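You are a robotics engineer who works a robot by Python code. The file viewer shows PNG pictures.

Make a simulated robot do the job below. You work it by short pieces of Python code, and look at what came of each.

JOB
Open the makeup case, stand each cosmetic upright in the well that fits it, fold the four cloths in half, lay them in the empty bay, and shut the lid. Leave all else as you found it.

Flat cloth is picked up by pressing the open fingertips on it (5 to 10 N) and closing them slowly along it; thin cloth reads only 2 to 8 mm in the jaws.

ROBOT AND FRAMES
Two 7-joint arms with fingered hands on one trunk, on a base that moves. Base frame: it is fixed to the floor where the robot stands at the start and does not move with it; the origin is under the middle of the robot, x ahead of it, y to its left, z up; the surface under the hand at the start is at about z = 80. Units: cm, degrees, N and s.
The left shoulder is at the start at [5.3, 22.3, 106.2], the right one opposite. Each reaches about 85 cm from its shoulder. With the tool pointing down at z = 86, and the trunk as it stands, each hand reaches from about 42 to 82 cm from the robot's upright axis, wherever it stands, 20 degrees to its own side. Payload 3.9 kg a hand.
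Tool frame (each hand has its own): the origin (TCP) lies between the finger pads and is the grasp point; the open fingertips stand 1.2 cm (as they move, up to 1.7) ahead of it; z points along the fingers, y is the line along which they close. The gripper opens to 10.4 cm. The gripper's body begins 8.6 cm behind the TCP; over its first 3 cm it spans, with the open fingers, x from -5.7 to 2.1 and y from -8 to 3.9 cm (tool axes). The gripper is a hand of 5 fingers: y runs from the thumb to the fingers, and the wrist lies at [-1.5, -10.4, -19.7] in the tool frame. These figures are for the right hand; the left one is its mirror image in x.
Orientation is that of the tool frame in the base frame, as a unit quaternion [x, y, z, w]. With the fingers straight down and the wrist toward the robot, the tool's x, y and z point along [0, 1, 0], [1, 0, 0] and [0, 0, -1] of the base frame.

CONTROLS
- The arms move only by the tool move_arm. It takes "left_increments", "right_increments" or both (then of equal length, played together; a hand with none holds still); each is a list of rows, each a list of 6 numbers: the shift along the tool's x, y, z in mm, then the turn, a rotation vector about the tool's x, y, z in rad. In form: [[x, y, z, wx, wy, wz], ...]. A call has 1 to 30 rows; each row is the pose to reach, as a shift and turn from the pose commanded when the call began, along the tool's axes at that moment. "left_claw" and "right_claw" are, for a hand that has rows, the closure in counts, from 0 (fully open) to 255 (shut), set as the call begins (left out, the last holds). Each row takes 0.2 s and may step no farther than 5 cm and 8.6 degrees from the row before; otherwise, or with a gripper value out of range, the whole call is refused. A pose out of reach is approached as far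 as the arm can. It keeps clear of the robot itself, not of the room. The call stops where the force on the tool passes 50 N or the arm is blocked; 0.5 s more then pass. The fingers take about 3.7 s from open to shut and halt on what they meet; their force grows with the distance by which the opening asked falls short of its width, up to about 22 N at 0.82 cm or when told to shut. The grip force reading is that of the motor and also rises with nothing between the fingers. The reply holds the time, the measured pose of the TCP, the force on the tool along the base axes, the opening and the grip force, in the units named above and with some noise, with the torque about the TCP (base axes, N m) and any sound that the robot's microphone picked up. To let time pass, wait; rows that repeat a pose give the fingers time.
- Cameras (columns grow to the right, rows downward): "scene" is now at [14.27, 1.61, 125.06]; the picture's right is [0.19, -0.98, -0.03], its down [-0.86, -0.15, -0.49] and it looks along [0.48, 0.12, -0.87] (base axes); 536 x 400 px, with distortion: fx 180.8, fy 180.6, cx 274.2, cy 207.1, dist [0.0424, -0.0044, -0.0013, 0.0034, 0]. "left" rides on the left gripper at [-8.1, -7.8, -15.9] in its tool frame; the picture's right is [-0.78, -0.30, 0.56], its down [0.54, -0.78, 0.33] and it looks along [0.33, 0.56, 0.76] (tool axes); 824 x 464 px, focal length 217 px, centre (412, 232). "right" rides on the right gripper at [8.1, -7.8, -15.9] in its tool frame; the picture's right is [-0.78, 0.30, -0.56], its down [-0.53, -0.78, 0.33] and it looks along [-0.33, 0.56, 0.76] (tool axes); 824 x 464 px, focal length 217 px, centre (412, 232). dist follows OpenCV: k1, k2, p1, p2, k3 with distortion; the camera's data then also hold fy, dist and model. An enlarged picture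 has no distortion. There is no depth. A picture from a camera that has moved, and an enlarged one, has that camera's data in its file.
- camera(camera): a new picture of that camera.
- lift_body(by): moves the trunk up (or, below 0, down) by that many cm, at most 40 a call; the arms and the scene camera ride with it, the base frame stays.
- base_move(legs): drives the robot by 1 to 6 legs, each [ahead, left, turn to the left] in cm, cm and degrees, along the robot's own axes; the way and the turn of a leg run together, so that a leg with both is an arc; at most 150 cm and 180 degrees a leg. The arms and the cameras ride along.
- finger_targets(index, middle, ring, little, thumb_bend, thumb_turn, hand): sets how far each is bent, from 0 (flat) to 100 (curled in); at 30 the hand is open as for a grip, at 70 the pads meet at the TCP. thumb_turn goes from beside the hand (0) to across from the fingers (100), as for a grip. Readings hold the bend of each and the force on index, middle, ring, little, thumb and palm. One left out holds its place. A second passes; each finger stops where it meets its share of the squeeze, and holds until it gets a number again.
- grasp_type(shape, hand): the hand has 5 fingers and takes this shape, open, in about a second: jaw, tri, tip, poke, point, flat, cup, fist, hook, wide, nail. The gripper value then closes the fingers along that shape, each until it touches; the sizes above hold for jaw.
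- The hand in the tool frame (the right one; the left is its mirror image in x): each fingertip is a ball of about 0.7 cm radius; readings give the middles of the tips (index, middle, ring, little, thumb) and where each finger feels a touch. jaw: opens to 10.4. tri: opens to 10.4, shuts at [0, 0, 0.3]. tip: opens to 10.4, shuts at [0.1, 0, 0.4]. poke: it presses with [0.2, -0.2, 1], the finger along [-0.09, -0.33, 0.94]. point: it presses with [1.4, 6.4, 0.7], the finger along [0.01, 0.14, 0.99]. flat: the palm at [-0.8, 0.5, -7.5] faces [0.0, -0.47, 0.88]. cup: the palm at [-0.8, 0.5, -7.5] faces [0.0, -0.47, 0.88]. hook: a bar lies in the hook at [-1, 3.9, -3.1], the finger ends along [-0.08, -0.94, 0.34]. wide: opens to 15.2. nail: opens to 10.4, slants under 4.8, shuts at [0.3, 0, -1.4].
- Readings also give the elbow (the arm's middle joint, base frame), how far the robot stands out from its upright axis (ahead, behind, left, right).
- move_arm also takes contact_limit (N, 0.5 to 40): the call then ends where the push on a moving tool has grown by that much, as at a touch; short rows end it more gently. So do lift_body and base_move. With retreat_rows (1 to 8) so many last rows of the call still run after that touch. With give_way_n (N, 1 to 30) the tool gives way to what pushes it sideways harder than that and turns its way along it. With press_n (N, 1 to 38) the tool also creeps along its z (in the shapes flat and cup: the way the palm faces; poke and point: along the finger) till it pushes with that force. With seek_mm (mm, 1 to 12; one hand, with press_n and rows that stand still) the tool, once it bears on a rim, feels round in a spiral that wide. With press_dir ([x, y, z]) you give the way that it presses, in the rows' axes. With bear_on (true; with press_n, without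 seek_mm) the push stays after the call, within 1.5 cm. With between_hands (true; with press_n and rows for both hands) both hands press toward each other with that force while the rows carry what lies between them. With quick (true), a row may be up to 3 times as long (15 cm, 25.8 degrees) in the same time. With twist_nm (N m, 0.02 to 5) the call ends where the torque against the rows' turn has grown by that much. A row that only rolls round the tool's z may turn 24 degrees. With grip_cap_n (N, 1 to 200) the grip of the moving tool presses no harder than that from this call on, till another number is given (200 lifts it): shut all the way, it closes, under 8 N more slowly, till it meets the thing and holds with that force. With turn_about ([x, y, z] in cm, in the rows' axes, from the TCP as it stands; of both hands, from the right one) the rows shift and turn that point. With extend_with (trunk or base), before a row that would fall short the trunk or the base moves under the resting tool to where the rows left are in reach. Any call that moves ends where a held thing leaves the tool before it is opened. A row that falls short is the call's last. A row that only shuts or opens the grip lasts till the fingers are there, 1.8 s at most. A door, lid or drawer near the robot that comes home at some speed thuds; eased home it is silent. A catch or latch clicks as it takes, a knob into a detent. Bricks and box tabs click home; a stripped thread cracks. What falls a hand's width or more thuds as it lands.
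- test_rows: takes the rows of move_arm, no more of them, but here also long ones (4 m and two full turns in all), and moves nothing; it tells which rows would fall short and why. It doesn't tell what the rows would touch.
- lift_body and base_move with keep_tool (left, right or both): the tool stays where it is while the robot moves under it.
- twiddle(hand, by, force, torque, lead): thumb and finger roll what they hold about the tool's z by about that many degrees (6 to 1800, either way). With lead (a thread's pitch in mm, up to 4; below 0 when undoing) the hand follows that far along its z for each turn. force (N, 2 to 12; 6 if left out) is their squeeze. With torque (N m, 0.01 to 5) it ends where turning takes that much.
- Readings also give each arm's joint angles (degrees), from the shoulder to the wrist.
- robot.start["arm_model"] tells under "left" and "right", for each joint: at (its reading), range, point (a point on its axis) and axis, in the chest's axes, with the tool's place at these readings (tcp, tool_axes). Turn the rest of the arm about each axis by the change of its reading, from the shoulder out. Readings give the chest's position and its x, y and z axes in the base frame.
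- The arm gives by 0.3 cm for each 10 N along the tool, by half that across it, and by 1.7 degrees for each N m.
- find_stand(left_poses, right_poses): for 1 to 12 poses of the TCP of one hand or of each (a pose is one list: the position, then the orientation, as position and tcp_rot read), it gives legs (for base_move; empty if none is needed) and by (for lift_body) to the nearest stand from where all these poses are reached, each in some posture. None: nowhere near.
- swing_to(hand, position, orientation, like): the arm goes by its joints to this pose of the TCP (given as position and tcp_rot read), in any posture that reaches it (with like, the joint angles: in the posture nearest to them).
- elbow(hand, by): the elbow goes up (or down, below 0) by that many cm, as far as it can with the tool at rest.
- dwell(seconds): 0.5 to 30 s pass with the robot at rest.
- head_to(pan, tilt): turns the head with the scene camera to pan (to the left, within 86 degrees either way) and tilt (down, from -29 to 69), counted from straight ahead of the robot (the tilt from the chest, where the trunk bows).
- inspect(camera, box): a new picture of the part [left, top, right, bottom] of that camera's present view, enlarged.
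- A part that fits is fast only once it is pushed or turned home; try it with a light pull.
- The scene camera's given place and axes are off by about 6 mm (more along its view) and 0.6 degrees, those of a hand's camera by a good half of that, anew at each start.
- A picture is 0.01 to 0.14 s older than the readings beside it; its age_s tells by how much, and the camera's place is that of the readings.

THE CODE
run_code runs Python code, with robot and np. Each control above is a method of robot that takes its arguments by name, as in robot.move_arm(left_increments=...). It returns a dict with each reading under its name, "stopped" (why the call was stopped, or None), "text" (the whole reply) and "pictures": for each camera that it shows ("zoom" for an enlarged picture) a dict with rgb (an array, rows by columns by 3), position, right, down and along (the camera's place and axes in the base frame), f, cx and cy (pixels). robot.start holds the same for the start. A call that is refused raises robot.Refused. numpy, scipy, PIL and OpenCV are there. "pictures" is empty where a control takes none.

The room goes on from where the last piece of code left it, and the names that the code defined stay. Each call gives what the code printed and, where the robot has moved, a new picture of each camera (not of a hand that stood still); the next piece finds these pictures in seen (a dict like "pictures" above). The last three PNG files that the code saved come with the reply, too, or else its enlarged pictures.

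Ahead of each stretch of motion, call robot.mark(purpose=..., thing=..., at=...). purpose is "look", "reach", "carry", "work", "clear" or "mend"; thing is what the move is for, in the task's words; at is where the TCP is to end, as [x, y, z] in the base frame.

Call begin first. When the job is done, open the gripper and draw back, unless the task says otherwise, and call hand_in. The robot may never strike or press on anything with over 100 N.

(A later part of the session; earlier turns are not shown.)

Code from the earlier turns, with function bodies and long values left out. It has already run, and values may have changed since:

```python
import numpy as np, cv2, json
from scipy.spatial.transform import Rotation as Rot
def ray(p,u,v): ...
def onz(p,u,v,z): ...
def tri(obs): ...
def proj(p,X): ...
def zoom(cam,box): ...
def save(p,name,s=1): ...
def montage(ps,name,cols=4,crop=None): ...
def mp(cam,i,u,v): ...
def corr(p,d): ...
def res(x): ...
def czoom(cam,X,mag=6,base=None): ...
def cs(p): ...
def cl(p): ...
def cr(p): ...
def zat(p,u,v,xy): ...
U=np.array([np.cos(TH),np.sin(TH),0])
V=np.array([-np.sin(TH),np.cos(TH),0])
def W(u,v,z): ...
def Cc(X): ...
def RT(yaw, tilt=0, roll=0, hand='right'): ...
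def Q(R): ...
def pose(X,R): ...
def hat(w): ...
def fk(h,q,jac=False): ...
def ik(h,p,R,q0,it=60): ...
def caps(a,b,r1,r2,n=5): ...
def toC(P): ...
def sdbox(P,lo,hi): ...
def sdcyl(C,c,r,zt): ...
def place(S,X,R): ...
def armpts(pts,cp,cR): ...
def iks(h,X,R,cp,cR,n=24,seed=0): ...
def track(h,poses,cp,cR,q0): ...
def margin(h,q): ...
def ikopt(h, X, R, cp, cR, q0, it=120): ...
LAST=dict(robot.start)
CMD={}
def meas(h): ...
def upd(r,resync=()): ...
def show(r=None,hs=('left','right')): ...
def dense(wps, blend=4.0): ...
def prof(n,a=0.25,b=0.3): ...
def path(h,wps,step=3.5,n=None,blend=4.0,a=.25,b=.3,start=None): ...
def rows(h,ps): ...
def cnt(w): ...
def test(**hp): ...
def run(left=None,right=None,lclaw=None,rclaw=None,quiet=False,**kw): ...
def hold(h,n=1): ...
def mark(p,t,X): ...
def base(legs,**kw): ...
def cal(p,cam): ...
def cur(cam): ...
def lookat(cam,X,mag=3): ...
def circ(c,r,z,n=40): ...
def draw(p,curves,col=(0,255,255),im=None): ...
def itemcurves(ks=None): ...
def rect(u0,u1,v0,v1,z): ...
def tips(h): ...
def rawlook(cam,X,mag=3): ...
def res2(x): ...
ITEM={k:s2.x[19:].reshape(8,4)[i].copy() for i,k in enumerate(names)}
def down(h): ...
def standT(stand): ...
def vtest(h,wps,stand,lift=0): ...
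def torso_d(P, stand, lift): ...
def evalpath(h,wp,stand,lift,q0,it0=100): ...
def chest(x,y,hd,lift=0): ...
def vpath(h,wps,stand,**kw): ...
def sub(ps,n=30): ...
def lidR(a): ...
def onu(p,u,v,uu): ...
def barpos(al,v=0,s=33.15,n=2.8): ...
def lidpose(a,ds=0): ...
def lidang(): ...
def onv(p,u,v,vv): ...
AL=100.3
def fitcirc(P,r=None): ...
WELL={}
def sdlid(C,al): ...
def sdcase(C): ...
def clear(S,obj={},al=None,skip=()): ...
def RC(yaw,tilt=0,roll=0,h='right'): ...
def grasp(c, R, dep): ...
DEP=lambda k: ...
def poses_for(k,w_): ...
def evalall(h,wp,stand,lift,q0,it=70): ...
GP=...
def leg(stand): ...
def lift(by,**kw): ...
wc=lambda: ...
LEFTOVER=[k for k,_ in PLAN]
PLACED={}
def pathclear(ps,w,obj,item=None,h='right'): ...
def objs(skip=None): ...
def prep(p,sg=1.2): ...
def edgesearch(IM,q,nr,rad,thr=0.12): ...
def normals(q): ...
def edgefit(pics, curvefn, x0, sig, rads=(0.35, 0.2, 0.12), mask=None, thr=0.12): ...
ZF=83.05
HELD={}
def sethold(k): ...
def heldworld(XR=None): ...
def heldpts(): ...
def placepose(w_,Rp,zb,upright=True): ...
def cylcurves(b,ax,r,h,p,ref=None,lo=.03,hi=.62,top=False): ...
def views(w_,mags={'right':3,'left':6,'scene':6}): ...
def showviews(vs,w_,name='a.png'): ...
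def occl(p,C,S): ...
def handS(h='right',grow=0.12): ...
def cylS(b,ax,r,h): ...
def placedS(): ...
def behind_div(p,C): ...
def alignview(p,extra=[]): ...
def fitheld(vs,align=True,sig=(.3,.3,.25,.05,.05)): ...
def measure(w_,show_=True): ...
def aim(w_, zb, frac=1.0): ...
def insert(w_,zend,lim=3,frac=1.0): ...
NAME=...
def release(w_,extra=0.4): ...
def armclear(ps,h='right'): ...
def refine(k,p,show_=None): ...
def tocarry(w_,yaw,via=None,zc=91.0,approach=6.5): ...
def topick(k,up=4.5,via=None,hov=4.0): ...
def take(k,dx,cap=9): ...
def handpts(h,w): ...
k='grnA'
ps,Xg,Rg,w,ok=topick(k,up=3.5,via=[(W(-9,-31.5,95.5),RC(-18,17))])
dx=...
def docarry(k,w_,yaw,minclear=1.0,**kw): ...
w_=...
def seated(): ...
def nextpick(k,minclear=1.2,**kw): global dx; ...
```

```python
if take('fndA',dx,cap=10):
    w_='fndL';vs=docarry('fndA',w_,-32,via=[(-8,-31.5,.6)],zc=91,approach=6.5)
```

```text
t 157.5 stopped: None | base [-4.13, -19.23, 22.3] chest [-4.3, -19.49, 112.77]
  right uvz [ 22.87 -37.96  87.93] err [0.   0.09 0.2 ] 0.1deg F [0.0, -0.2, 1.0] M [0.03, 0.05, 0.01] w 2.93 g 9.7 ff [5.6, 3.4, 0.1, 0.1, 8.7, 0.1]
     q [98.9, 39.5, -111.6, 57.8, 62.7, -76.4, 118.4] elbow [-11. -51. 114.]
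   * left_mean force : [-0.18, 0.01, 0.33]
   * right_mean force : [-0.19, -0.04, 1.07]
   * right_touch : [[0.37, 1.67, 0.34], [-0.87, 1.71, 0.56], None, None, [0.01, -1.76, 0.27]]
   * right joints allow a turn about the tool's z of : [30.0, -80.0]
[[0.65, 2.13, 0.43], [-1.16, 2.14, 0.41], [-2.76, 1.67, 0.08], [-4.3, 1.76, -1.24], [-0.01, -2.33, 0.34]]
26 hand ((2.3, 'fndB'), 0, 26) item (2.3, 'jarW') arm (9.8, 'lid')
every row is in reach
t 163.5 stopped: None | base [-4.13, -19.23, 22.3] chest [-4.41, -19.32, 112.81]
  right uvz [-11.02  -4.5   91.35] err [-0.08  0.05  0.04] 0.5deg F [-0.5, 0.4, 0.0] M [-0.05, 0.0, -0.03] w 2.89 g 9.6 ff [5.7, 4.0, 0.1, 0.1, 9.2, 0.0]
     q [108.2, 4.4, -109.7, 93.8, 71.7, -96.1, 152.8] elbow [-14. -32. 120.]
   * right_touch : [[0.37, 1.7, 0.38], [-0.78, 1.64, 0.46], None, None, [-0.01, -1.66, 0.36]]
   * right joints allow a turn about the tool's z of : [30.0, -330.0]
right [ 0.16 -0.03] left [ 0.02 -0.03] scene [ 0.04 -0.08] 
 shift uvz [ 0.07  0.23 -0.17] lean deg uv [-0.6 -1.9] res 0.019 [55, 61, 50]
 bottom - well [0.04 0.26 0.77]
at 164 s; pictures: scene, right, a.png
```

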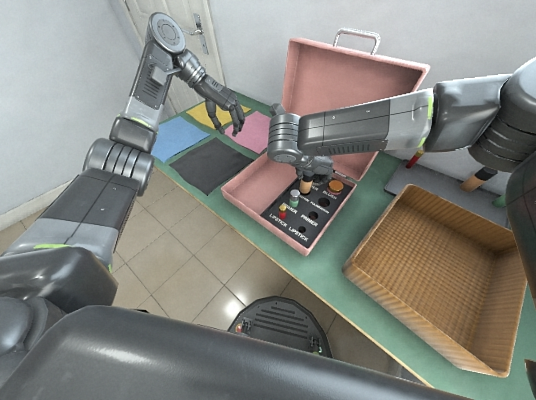

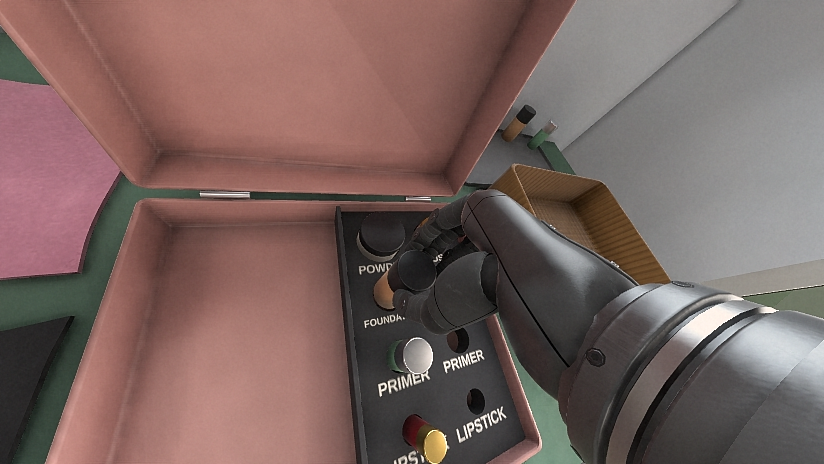

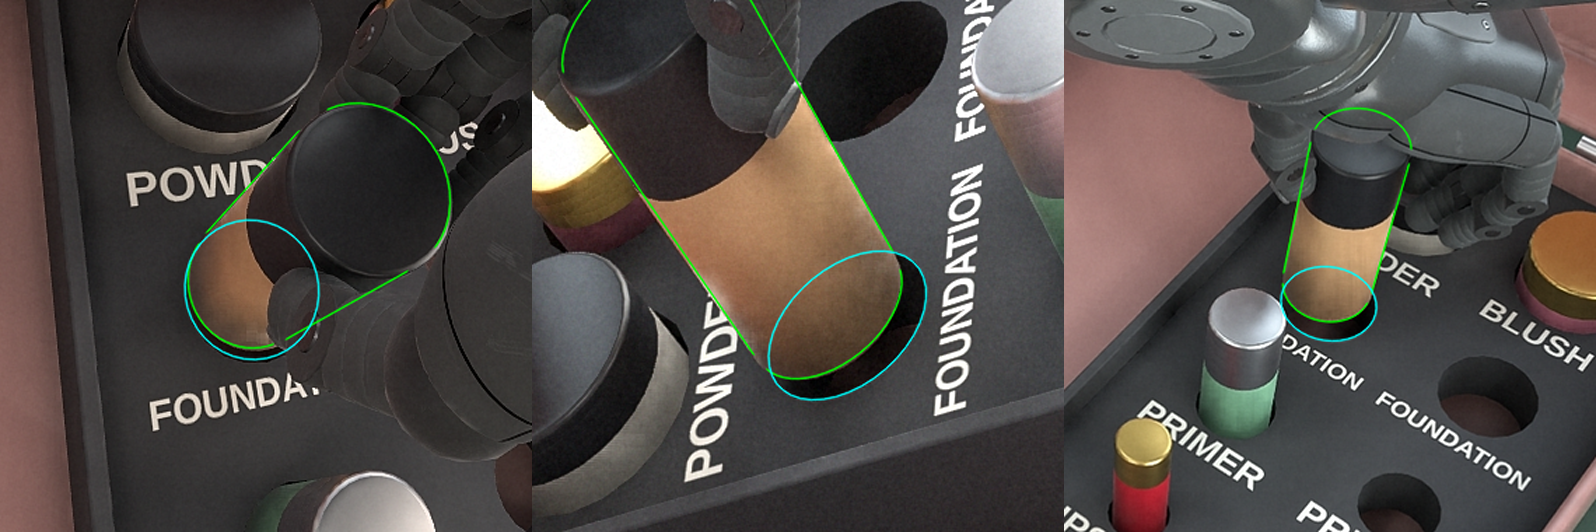

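```python
r=insert(w_,80.35,frac=.9)
if seated(): release('fndL',0.7)
it=ITEM['lipA'];o=[]
ob={k_:ITEM[k_] for k_ in LEFTOVER if k_!='lipA'}
for yaw in range(-75,-29,5):
    for tilt in (16,20,24,28,32):
        for roll in (0,4,8):
            R=RC(yaw,tilt,roll);X=grasp(it,R,1.3);S=place(handpts('right',3.0),X,R);S2=S.copy();S2[:,2]+=6
            dl=min((sdlid(toC(s_[:,:3]),AL)-s_[:,3]).min() for s_ in (S,S2))
            Rp=RC(-5,tilt,roll);cp_=clear(place(handpts('right',2.7),grasp(np.r_[WELL['lipR'][:2],it[2]+.2],Rp,1.3),Rp),PLACED)
            cw=clear(S,ob,skip=('lid',))
            o.append((round(min(cw[0],0.45*dl,cp_[0]+.6),2),yaw,tilt,roll,cw,round(dl,1),cp_))
o.sort(reverse=True)
for a_ in o[:8]:print(a_)
for a_ in [b_ for b_ in o if b_[3]==0][:4]:print(a_)
```

```text
t 166.3 stopped: stopped in row 10 (right hand): the force on the tool changed by as much as was asked; the commanded pose now lies on the row's line, as far along as the tool got | base [-4.13, -19.23, 22.3] chest [-4.43, -19.33, 112.81]
  right uvz [-10.93  -4.53  88.1 ] err [0. 0. 0.] 0.0deg F [-0.5, -0.1, 1.4] M [0.01, 0.01, 0.0] w 2.89 g 9.6 ff [5.7, 4.2, 0.0, 0.0, 9.4, 0.1]
     q [104.6, 3.3, -111.5, 91.7, 69.7, -95.1, 152.6] elbow [-14. -31. 118.]
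   * right_touch : [[0.35, 1.63, 0.34], [-0.8, 1.65, 0.54], None, None, [0.02, -1.76, 0.27]]
   * right joints allow a turn about the tool's z of : [40.0, -320.0]
   * stopped in row 10 (right hand) : the force on the tool changed by as much as was asked; the commanded pose now lies on the row's line, as far along as the tool got
 bottom z 80.57 tips z [87.85 87.47 87.43 88.38 87.74]
open 4.14 [0.1, 0.0, 0.0, 0.0, 0.0, 0.1] [-0.3, 0.4, 0.8]
(0.9, -45, 32, 8, (0.9, 'wall'), np.float64(3.8), (0.3, 'case'))
(0.9, -50, 32, 8, (1.1, 'wall'), np.float64(2.4), (0.3, 'case'))
(0.9, -55, 28, 0, (0.9, 'wall'), np.float64(3.0), (0.4, 'case'))
(0.8, -45, 28, 8, (0.8, 'wall'), np.float64(3.1), (0.7, 'case'))
(0.8, -50, 32, 4, (0.9, 'wall'), np.float64(3.7), (0.2, 'case'))
(0.8, -50, 28, 4, (0.8, 'wall'), np.float64(3.0), (0.5, 'case'))
(0.8, -55, 32, 4, (1.2, 'wall'), np.float64(2.3), (0.2, 'case'))
(0.8, -55, 24, 0, (0.8, 'wall'), np.float64(2.3), (0.7, 'case'))
(0.9, -55, 28, 0, (0.9, 'wall'), np.float64(3.0), (0.4, 'case'))
(0.8, -55, 24, 0, (0.8, 'wall'), np.float64(2.3), (0.7, 'case'))
(np.float64(0.78), -60, 28, 0, (1.1, 'wall'), np.float64(1.7), (0.4, 'case'))
(0.7, -50, 32, 0, (0.8, 'wall'), np.float64(5.0), (0.1, 'case'))
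at 168 s; pictures: scene, right
```

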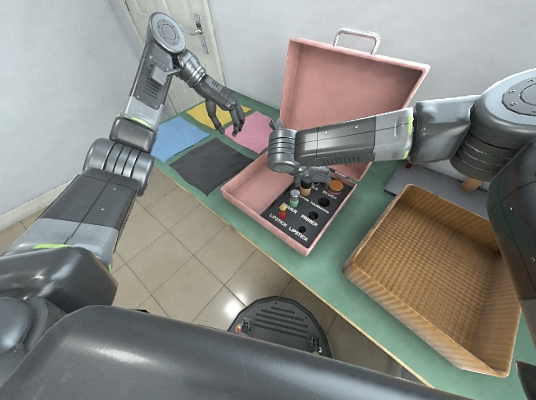

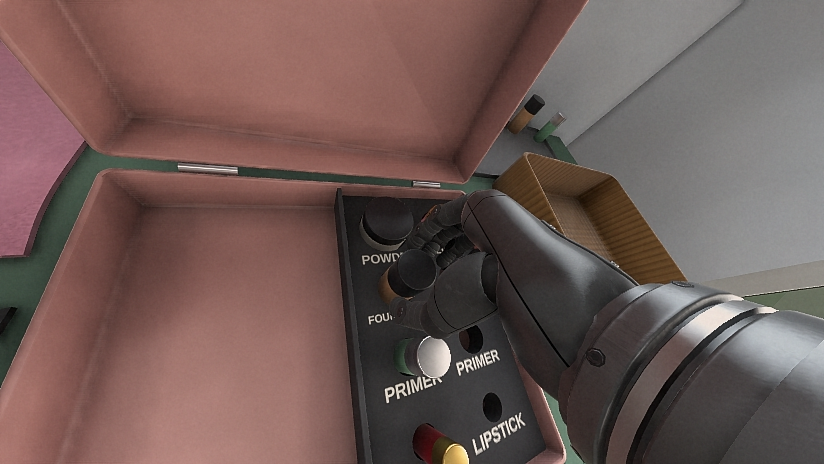

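```python
k='lipA';GP[k]=(-55,26,-5);_DEP=DEP
DEP=lambda k:0.9 if k.startswith('jar') else 1.35 if k=='lipA' else 1.5
Rg=RC(-55,26);Xg=grasp(ITEM[k],Rg,DEP(k));X,R=CMD['right']
ps=path('right',[(X+[0,0,7],R),(W(-7,-33,96),RC(-35,22)),(W(20,-33,94.5),RC(-48,26)),(Xg+[0,0,3.8]-0.8*U,Rg)],step=3.8,blend=5,a=.2,b=.3)
print(len(ps),[clear(place(handpts('right',4.14),X_,R_),objs(k)) for X_,R_ in ps[8:]],armclear(ps));t_=test(right=ps+[(Xg,Rg)]);print(t_)
if t_.startswith('every') and pathclear(ps[3:],4.14,objs(k))[0][0]>0.9:
    mark('reach',NAME[k],Xg);r=run(right=ps)
    dx=refine(k,lookat('right',ITEM[k][:3]-[0,0,2],2.6))
    save(lookat('scene',W(12,-25,98),3),'b.png',1.5)
```

```text
23 [(5.7, 'basket'), (5.7, 'basket'), (5.7, 'basket'), (5.6, 'basket'), (5.4, 'basket'), (5.1, 'basket'), (4.9, 'basket'), (5.9, 'basket'), (6.7, 'lid'), (6.4, 'lid'), (4.6, 'wall'), (3.3, 'wall'), (2.4, 'wall'), (1.7, 'wall'), (1.4, 'wall')] (3.3, 'lid')
every row is in reach
t 172.7 stopped: None | base [-4.13, -19.23, 22.3] chest [-4.31, -19.45, 112.79]
  right uvz [ 24.31 -28.11  90.65] err [ 0.04 -0.06 -0.02] 0.1deg F [0.1, 0.0, 0.7] M [0.01, 0.07, 0.0] w 4.18 g 0.0 ff [0.0, 0.1, 0.1, 0.1, 0.0, 0.0]
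     q [101.6, 31.7, -115.6, 57.9, 61.0, -68.7, 129.0] elbow [-10. -47. 115.]
   * right joints allow a turn about the tool's z of : [30.0, -140.0]
refine lipA [ 0.06 -0.07] res 0.001 50
at 173 s; pictures: scene, right, a.png, b.png
```

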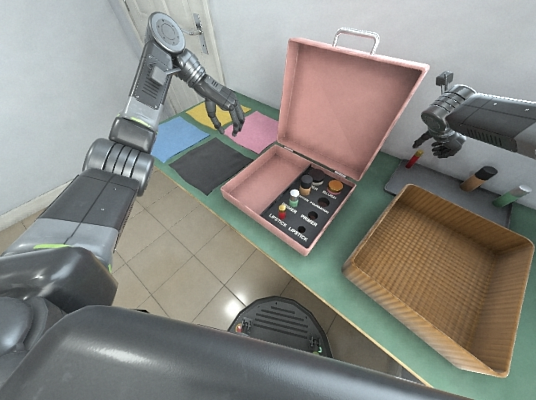

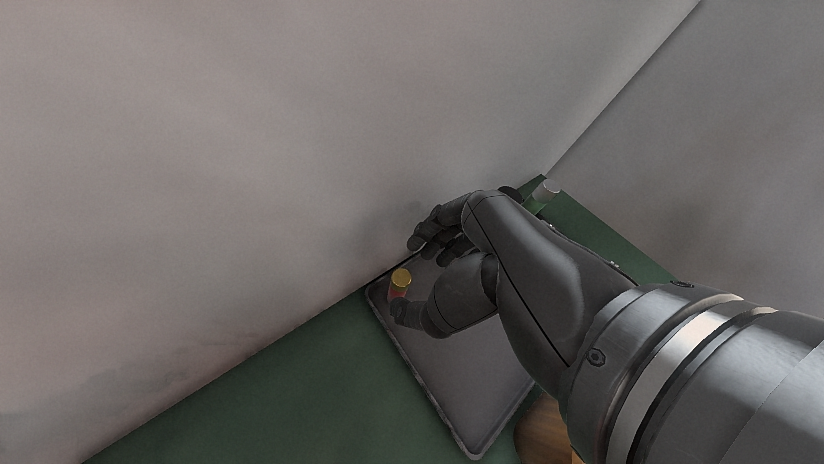

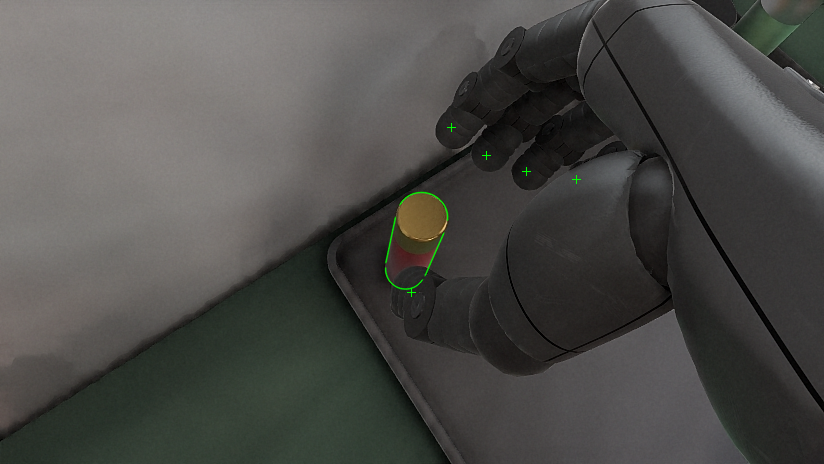

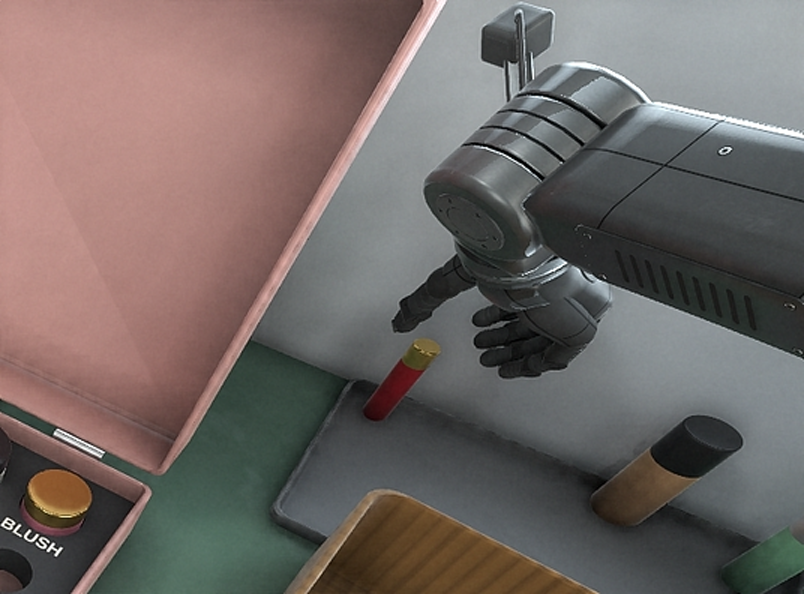

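```python
def take2(k,dx,w,cap=8,pre=2.7):
    ITEM[k][:2]+=dx;X,R=meas('right');Xc,Rc=CMD['right'];Xg=grasp(ITEM[k],R,DEP(k))+(Xc-X)
    run(right=path('right',[(Xg+[0,0,pre],Rc),(Xg,Rc)],n=8,a=.4,b=.3,blend=.6),quiet=True,rclaw=cnt(w))
    print('down',LAST['right_contact_force'],LAST['right_finger forces'])
    r=run(right=hold('right',1),rclaw=255,grip_cap_n=cap);sethold(k);print(LAST['right_fingertips'])
    ff=LAST['right_finger forces'];return ff[4]>2 and ff[0]+ff[1]>2
def carry2(k,w_,yaw,wps,approach=5.5,minclear=0.9):
    X,R=CMD['right'];y0=np.degrees(np.arctan2(R[1,1],R[0,1]))+5;rz=lambda d:Rot.from_euler('z',d,degrees=True).as_matrix()
    Xp,Rp=placepose(w_,rz(yaw-y0)@R,ZF+1.1);Xp=Xp+0.05*U-0.17*V
    ps=path('right',[(P_,rz((yaw-y0)*f_)@R) for P_,f_ in wps]+[(Xp+[0,0,approach],Rp),(Xp,Rp)],step=3.7,blend=3.5,a=.22,b=.28)
    ob=objs(k);ic=min(clear(place(heldpts(),X_,R_),ob,skip=('table','case')) for X_,R_ in ps[2:]);hc=pathclear(ps[2:],2*HELD['r'],ob)
    t_=test(right=ps+[(Xp-[0,0,3.4],Rp)]);print(len(ps),'hand',hc,'item',ic,'arm',armclear(ps),t_)
    if t_.startswith('every') and hc[0][0]>minclear and ic[0]>minclear:
        mark('carry',NAME[k],Xp-[0,0,3.3]);r=run(right=ps);return measure(w_)
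    print('NOT RUN')
if take2('lipA',dx,3.2):
    w_='lipR';X=CMD['right'][0]
    vs=carry2('lipA',w_,-3,[(X+[0,0,4]-1.0*U-0.7*V,0),(W(18,-33,97.5),.15),(W(-6,-31,98),.55)])
```

```text
down [-0.1, -0.1, 0.4] [0.1, 0.1, 0.1, 0.0, 0.1, 0.0]
t 176.6 stopped: None | base [-4.13, -19.23, 22.3] chest [-4.31, -19.45, 112.79]
  right uvz [ 25.06 -28.05  86.85] err [-0.02  0.02 -0.04] 0.1deg F [0.0, -0.1, 0.9] M [0.03, 0.04, 0.0] w 1.1 g 6.1 ff [4.3, 1.9, 0.0, 0.0, 6.2, 0.0]
     q [96.7, 29.7, -114.9, 52.8, 59.5, -65.1, 129.3] elbow [-10. -46. 113.]
   * left_mean force : [-0.17, 0.1, 0.41]
   * right_mean force : [-0.16, -0.14, 0.8]
   * right_touch : [[0.38, 0.84, 0.35], [-0.84, 0.76, 0.6], None, None, [-0.07, -1.01, 0.3]]
   * right joints allow a turn about the tool's z of : [30.0, -140.0]
[[0.6, 1.31, 0.47], [-1.08, 1.2, 0.36], [-2.83, 0.59, 0.04], [-4.16, 0.77, -1.19], [-0.01, -1.56, 0.31]]
24 hand ((2.4, 'wall'), 0, 22) item (2.6, 'basket') arm (3.5, 'lid') every row is in reach
t 182.6 stopped: None | base [-4.13, -19.23, 22.3] chest [-4.49, -19.41, 112.98]
  right uvz [-23.9  -12.3   90.47] err [-0.03 -0.03  0.04] 0.4deg F [0.2, 0.2, 0.1] M [-0.04, 0.04, -0.02] w 0.95 g 8.7 ff [5.8, 2.4, 0.1, 0.0, 7.6, 0.1]
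     q [107.1, 16.3, -112.3, 138.7, 47.6, -94.1, 166.2] elbow [-12. -38. 119.]
   * right_touch : [[0.42, 0.74, 0.47], [-0.83, 0.76, 0.54], None, None, [0.0, -1.06, 0.31]]
   * right joints allow a turn about the tool's z of : [20.0, -20.0]
right [ 0.05 -0.03] left [-0.   -0.04] scene [ 0.07 -0.16] 
 shift uvz [-0.21  0.13 -0.11] lean deg uv [ 0.3 -1. ] res 0.019 [43, 50, 24]
 bottom - well [-0.23 -0.08  1.03]
at 183 s; pictures: scene, right, a.png
```

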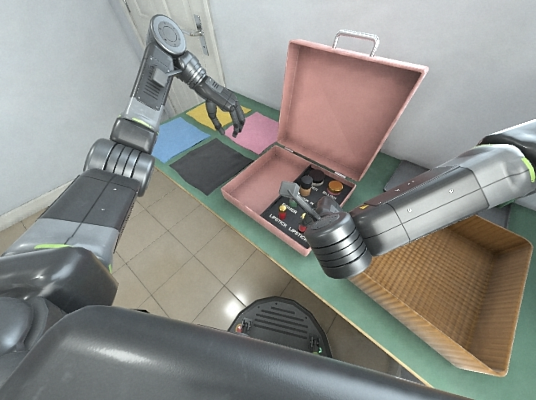

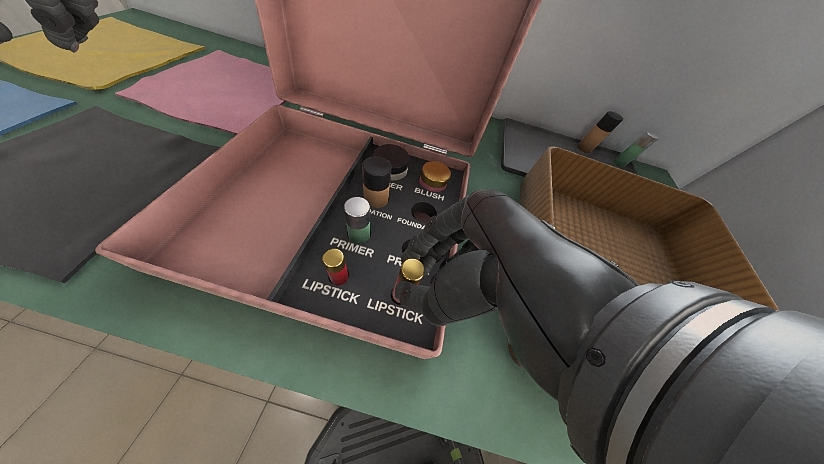

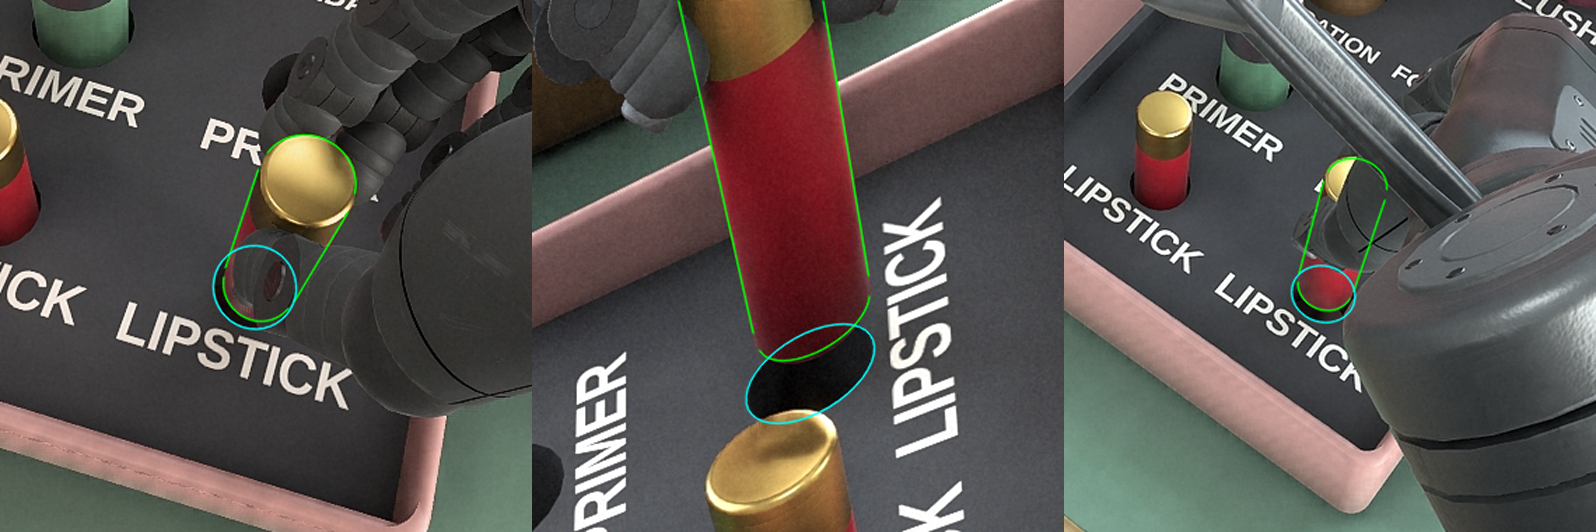

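```python
r=insert(w_,80.35,frac=.8)
if seated():
    release('lipR',0.9)
    GP['grnB']=(-58,15,-10)
    nextpick('grnB',minclear=1.0,up=3.5,via=[(W(-8,-33,95.5),RC(-25,20))])
else: showviews(views(w_),w_,'b.png')
```

```text
t 185.3 stopped: stopped in row 10 (right hand): the force on the tool changed by as much as was asked; the commanded pose now lies on the row's line, as far along as the tool got | base [-4.13, -19.23, 22.3] chest [-4.47, -19.4, 112.88]
  right uvz [-23.63 -12.09  87.  ] err [0. 0. 0.] 0.0deg F [0.0, 0.5, 2.1] M [-0.1, 0.06, -0.03] w 0.99 g 8.0 ff [6.2, 2.4, 0.0, 0.0, 8.2, 0.0]
     q [100.0, 16.0, -114.5, 136.2, 40.5, -96.1, 164.8] elbow [-11. -38. 115.]
   * right_touch : [[0.36, 0.84, 0.38], [-0.77, 0.73, 0.5], None, None, [-0.02, -0.96, 0.28]]
   * right joints allow a turn about the tool's z of : [30.0, -360.0]
   * stopped in row 10 (right hand) : the force on the tool changed by as much as was asked; the commanded pose now lies on the row's line, as far along as the tool got
 bottom z 80.6 tips z [86.83 86.2  85.76 86.3  86.76]
open 2.93 [0.0, 0.0, 0.1, 0.0, 0.0, 0.1] [0.1, 0.3, 0.8]
24 hand ((1.6, 'wall'), 20, 21) at grasp (1.6, 'wall') arm (2.3, 'rwall')
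right hand would fall short: row 7, 8, 9, 10 (row 7: joint 4 at its end (1 is at the shoulder); short by 3.8 cm and 3.0 degrees; another posture of the arm reaches the last pose; with extend_with the robot looks for a place from which the rows are in reach)
NOT RUN
at 187 s; pictures: scene, right
```

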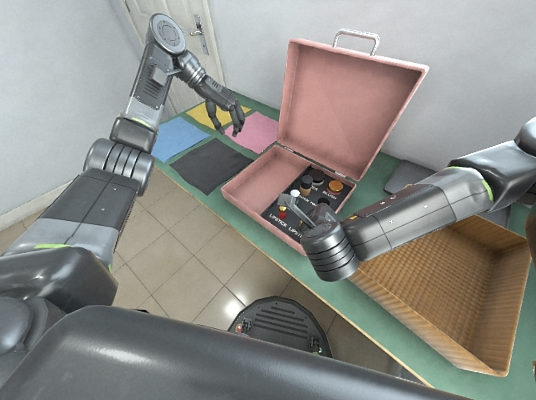

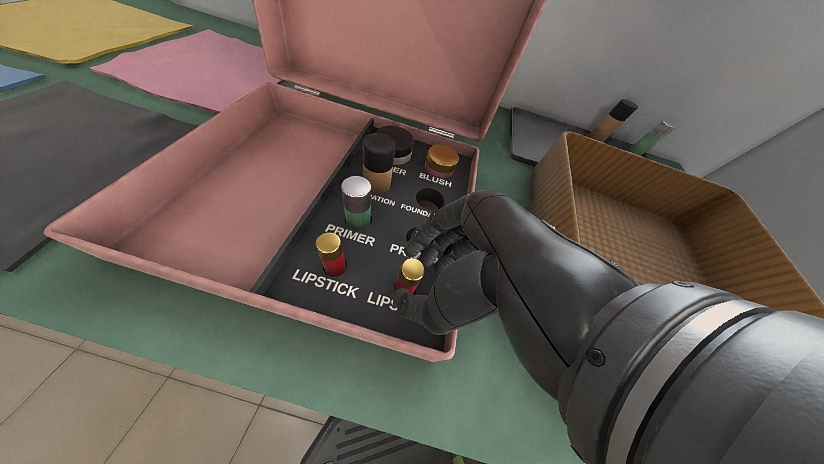

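```python
nextpick('grnB',minclear=1.0,up=2.5,via=[(W(-14,-17,95),RC(-12,16)),(W(0,-32,95.5),RC(-35,15))])
```

```text
23 hand ((1.6, 'wall'), 19, 20) at grasp (1.6, 'wall') arm (5.7, 'rwall')
every row is in reach
t 192.5 stopped: None | base [-4.13, -19.23, 22.3] chest [-4.43, -19.62, 113.13]
  right uvz [ 23.73 -54.85  91.63] err [-0.16 -0.08  0.26] 0.2deg F [0.1, -0.1, 0.9] M [0.04, 0.08, -0.01] w 3.99 g 0.1 ff [0.0, 0.0, 0.0, 0.0, 0.0, 0.0]
     q [105.9, 59.6, -115.0, 63.3, 62.3, -67.7, 103.8] elbow [-15. -62. 116.]
   * right joints allow a turn about the tool's z of : [40.0, -60.0]
refine grnB [ 0.09 -0.04] res 0.022 60
at 193 s; pictures: scene, right, a.png, b.png
```

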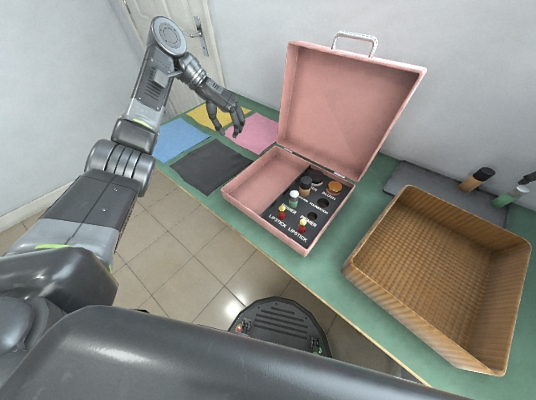

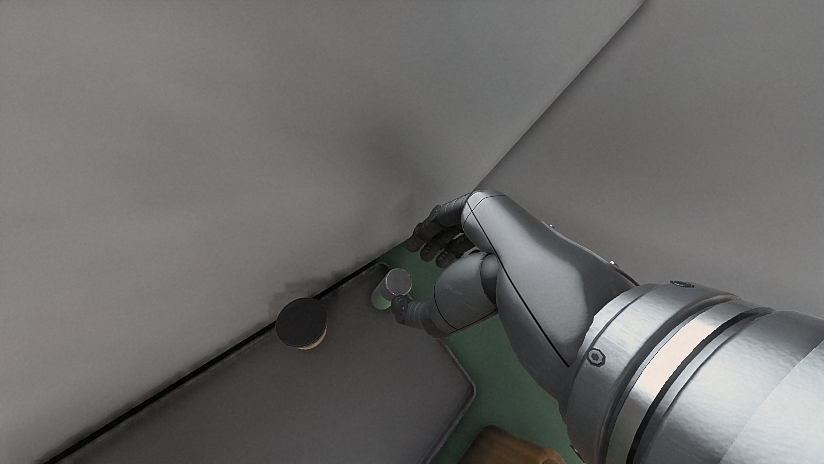

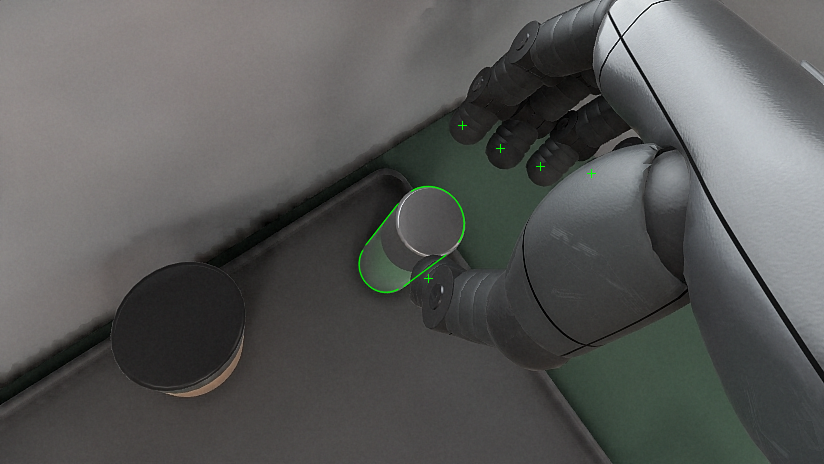

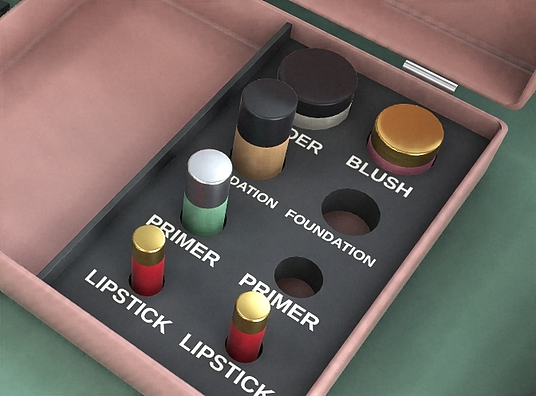

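```python
if take('grnB',dx,cap=9):
    w_='priR';X=CMD['right'][0]
    vs=carry2('grnB',w_,-10,[(X+[0,0,5]-1.0*U,0),(W(15,-47,98),.15),(W(-3,-29,98),.55)],approach=6)
```

```text
t 195.8 stopped: None | base [-4.13, -19.23, 22.3] chest [-4.43, -19.61, 113.13]
  right uvz [ 23.92 -54.76  87.46] err [-0.2  -0.05  0.35] 0.2deg F [0.0, 0.4, 0.9] M [-0.01, 0.05, -0.03] w 2.13 g 5.9 ff [2.9, 1.5, 0.0, 0.0, 4.9, 0.0]
     q [100.3, 58.3, -114.6, 61.2, 61.3, -63.5, 106.6] elbow [-14. -61. 114.]
   * left_mean force : [-0.22, 0.07, 0.34]
   * right_mean force : [0.3, 0.29, 0.51]
   * right_touch : [[0.47, 1.24, 0.32], [-0.81, 1.11, 0.44], None, None, [-0.03, -1.53, 0.34]]
   * right joints allow a turn about the tool's z of : [40.0, -60.0]
[[0.59, 1.7, 0.38], [-1.18, 1.63, 0.39], [-2.81, 1.07, -0.05], [-4.29, 1.33, -1.17], [-0.04, -2.12, 0.37]]
24 hand ((2.7, 'wall'), 0, 22) item (2.2, 'basket') arm (5.7, 'rwall') every row is in reach
t 201.8 stopped: None | base [-4.13, -19.23, 22.3] chest [-4.43, -19.39, 112.84]
  right uvz [-17.62 -12.21  91.11] err [-0.08 -0.01  0.07] 0.2deg F [0.3, 0.1, 0.2] M [-0.04, 0.07, -0.01] w 2.05 g 6.3 ff [3.9, 1.4, 0.0, 0.1, 5.2, 0.0]
     q [109.1, 18.8, -109.1, 125.9, 60.4, -94.1, 151.4] elbow [-12. -40. 120.]
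   * right_touch : [[0.5, 1.09, 0.31], [-0.83, 1.03, 0.48], None, None, [-0.02, -1.49, 0.25]]
   * right joints allow a turn about the tool's z of : [30.0, -360.0]
right [0.08 0.  ] left [ 0.01 -0.02] scene None 
 shift uvz [-0.2   0.22 -0.29] lean deg uv [ 0.6 -1.6] res 0.016 [56, 45, 0]
 bottom - well [-0.22  0.02  0.88]
at 202 s; pictures: scene, right, a.png
```

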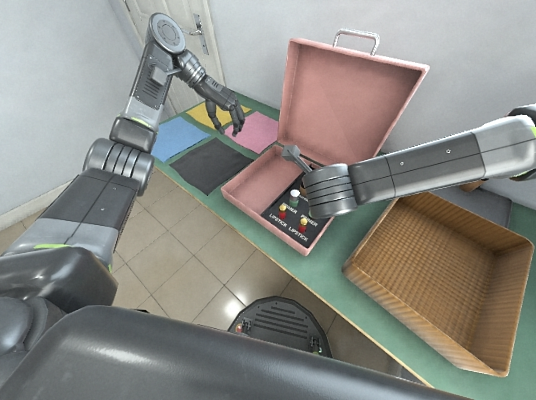

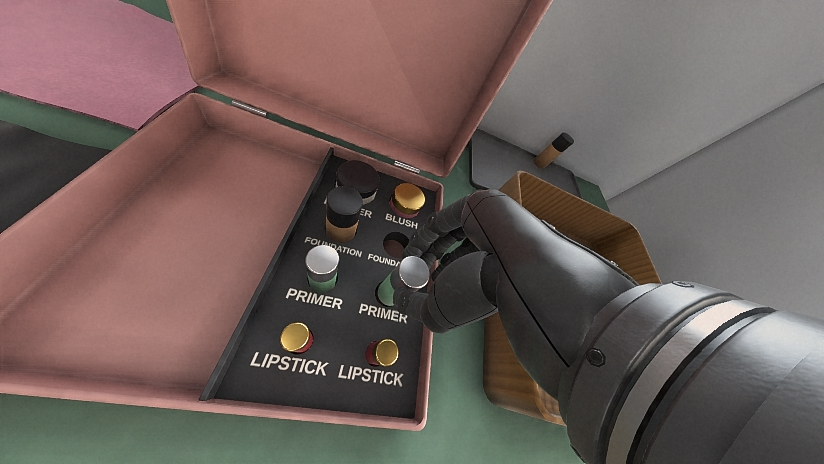

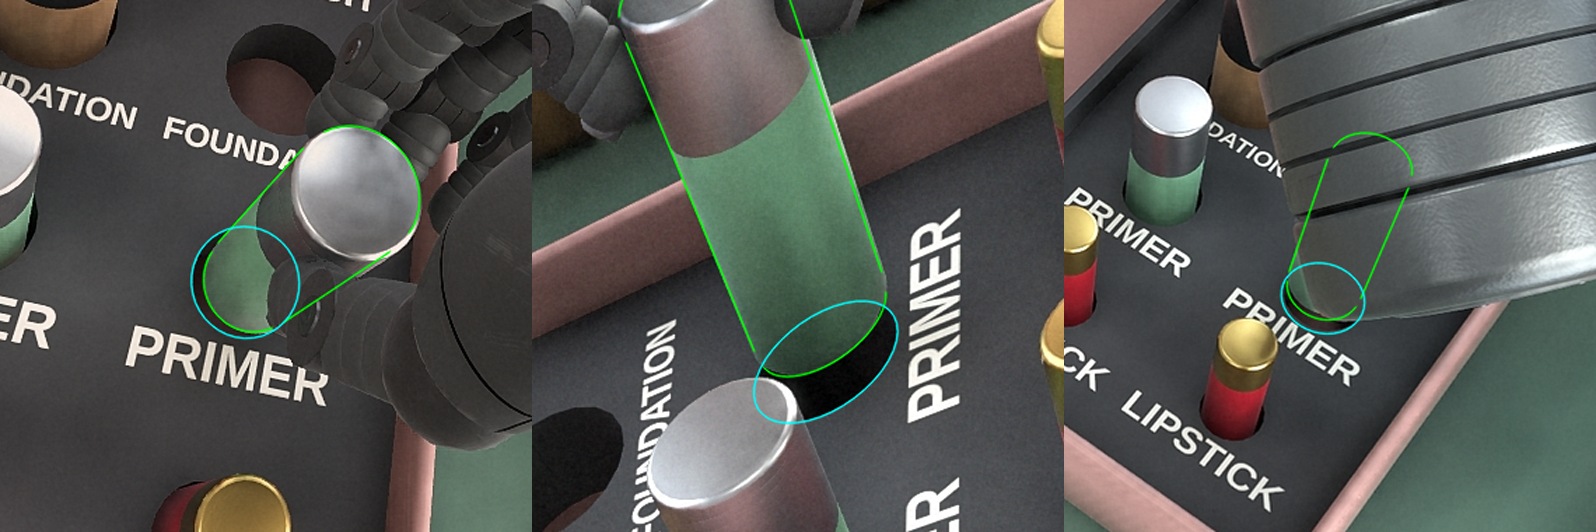

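```python
r=insert(w_,80.35,frac=.8)
if seated():
    release('priR',0.9)
    GP['fndB']=(-78,24,-25)
    nextpick('fndB',minclear=0.8,up=3,via=[(W(-8,-22,95.5),RC(-22,16)),(W(4,-35,95.5),RC(-48,20))])
else: showviews(views(w_),w_,'b.png')
```

```text
t 204.6 stopped: stopped in row 10 (right hand): the force on the tool changed by as much as was asked; the commanded pose now lies on the row's line, as far along as the tool got | base [-4.13, -19.23, 22.3] chest [-4.42, -19.38, 112.84]
  right uvz [-17.37 -12.06  87.67] err [0. 0. 0.] 0.0deg F [0.5, 0.0, 0.5] M [-0.04, 0.07, -0.01] w 2.09 g 7.4 ff [4.5, 2.2, 0.1, 0.0, 6.2, 0.1]
     q [105.0, 17.1, -112.3, 123.7, 56.0, -93.8, 152.2] elbow [-12. -39. 118.]
   * right_touch : [[0.43, 1.16, 0.3], [-0.79, 0.95, 0.46], None, None, [0.02, -1.52, 0.28]]
   * right joints allow a turn about the tool's z of : [30.0, -360.0]
   * stopped in row 10 (right hand) : the force on the tool changed by as much as was asked; the commanded pose now lies on the row's line, as far along as the tool got
 bottom z 80.49 tips z [87.33 87.02 87.07 87.81 87.27]
open 3.57 [0.1, 0.0, 0.0, 0.0, 0.0, 0.0] [0.4, 0.1, 0.6]
21 hand ((1.1, 'wall'), 17, 18) at grasp (1.1, 'wall') arm (9.3, 'rwall')
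every row is in reach
t 211.3 stopped: None | base [-4.13, -19.23, 22.3] chest [-4.36, -19.54, 112.95]
  right uvz [ 25.57 -46.29  92.23] err [-0.18 -0.04  0.27] 0.1deg F [0.4, -0.2, 1.1] M [0.08, 0.12, -0.02] w 4.71 g 0.1 ff [0.0, 0.1, 0.1, 0.0, 0.1, 0.0]
     q [102.6, 44.1, -114.0, 54.9, 61.4, -78.3, 130.9] elbow [-11. -54. 115.]
   * right joints allow a turn about the tool's z of : [30.0, -100.0]
refine fndB [ 0.15 -0.  ] res 0.017 48
at 211 s; pictures: scene, right, a.png, b.png
```

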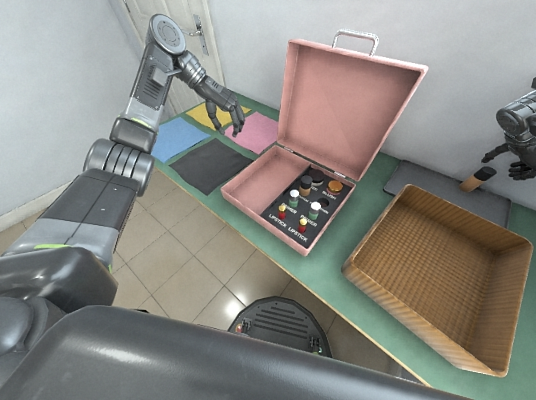

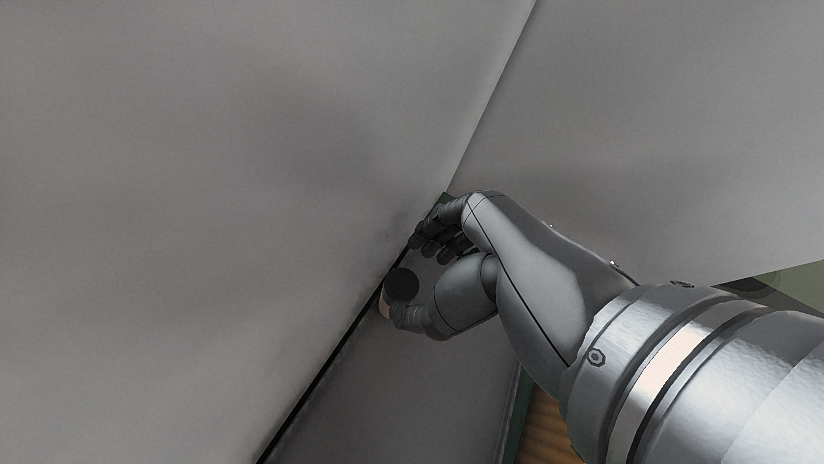

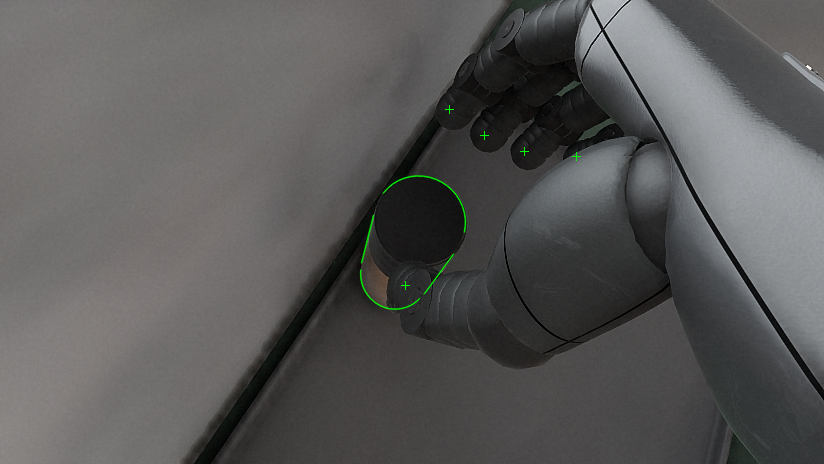

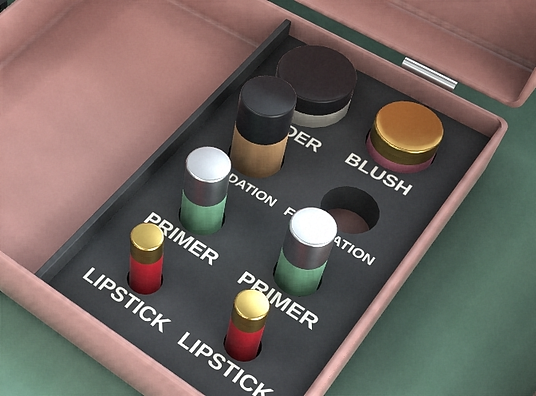

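```python
if take('fndB',dx,cap=10):
    w_='fndR';X=CMD['right'][0]
    vs=carry2('fndB',w_,-28,[(X+[0,0,5]-1.5*U,0),(W(16,-41,98.5),.2),(W(-3,-29,98.5),.6)],approach=6.5)
```

```text
t 214.3 stopped: None | base [-4.13, -19.23, 22.3] chest [-4.35, -19.53, 112.95]
  right uvz [ 25.93 -46.24  87.93] err [-0.14 -0.05  0.25] 0.1deg F [0.0, 0.2, 1.0] M [0.0, 0.1, -0.05] w 2.85 g 10.2 ff [5.3, 3.4, 0.1, 0.1, 8.7, 0.2]
     q [97.1, 42.5, -113.2, 51.4, 60.4, -74.5, 132.6] elbow [-11. -53. 113.]
   * left_mean force : [-0.2, -0.04, 0.22]
   * right_mean force : [0.18, 0.17, 1.1]
   * right_touch : [[0.43, 1.7, 0.34], [-0.9, 1.72, 0.55], None, None, [-0.05, -1.65, 0.26]]
   * right joints allow a turn about the tool's z of : [20.0, -160.0]
[[0.58, 2.15, 0.35], [-1.07, 2.19, 0.36], [-2.74, 1.57, -0.02], [-4.33, 1.74, -1.15], [0.07, -2.16, 0.28]]
22 hand ((2.5, 'wall'), 0, 20) item (2.2, 'basket') arm (9.9, 'wall') every row is in reach
t 219.8 stopped: None | base [-4.13, -19.23, 22.3] chest [-4.42, -19.39, 112.87]
  right uvz [-11.   -12.2   91.56] err [-0.09  0.01  0.05] 0.4deg F [0.3, -0.1, 0.0] M [0.0, 0.12, 0.01] w 2.85 g 9.9 ff [5.5, 4.0, 0.0, 0.0, 9.2, 0.0]
     q [107.2, 21.3, -109.9, 118.5, 57.7, -96.3, 162.3] elbow [-11. -41. 119.]
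   * right_touch : [[0.55, 1.68, 0.37], [-0.9, 1.7, 0.5], None, None, [-0.12, -1.75, 0.31]]
   * right joints allow a turn about the tool's z of : [20.0, -360.0]
right [0.09 0.05] left [ 0.01 -0.  ] scene None 
 shift uvz [ 0.05  0.   -0.27] lean deg uv [ 0.6 -0.6] res 0.020 [51, 47, 0]
 bottom - well [ 0.01 -0.2   0.88]
at 220 s; pictures: scene, right, a.png
```

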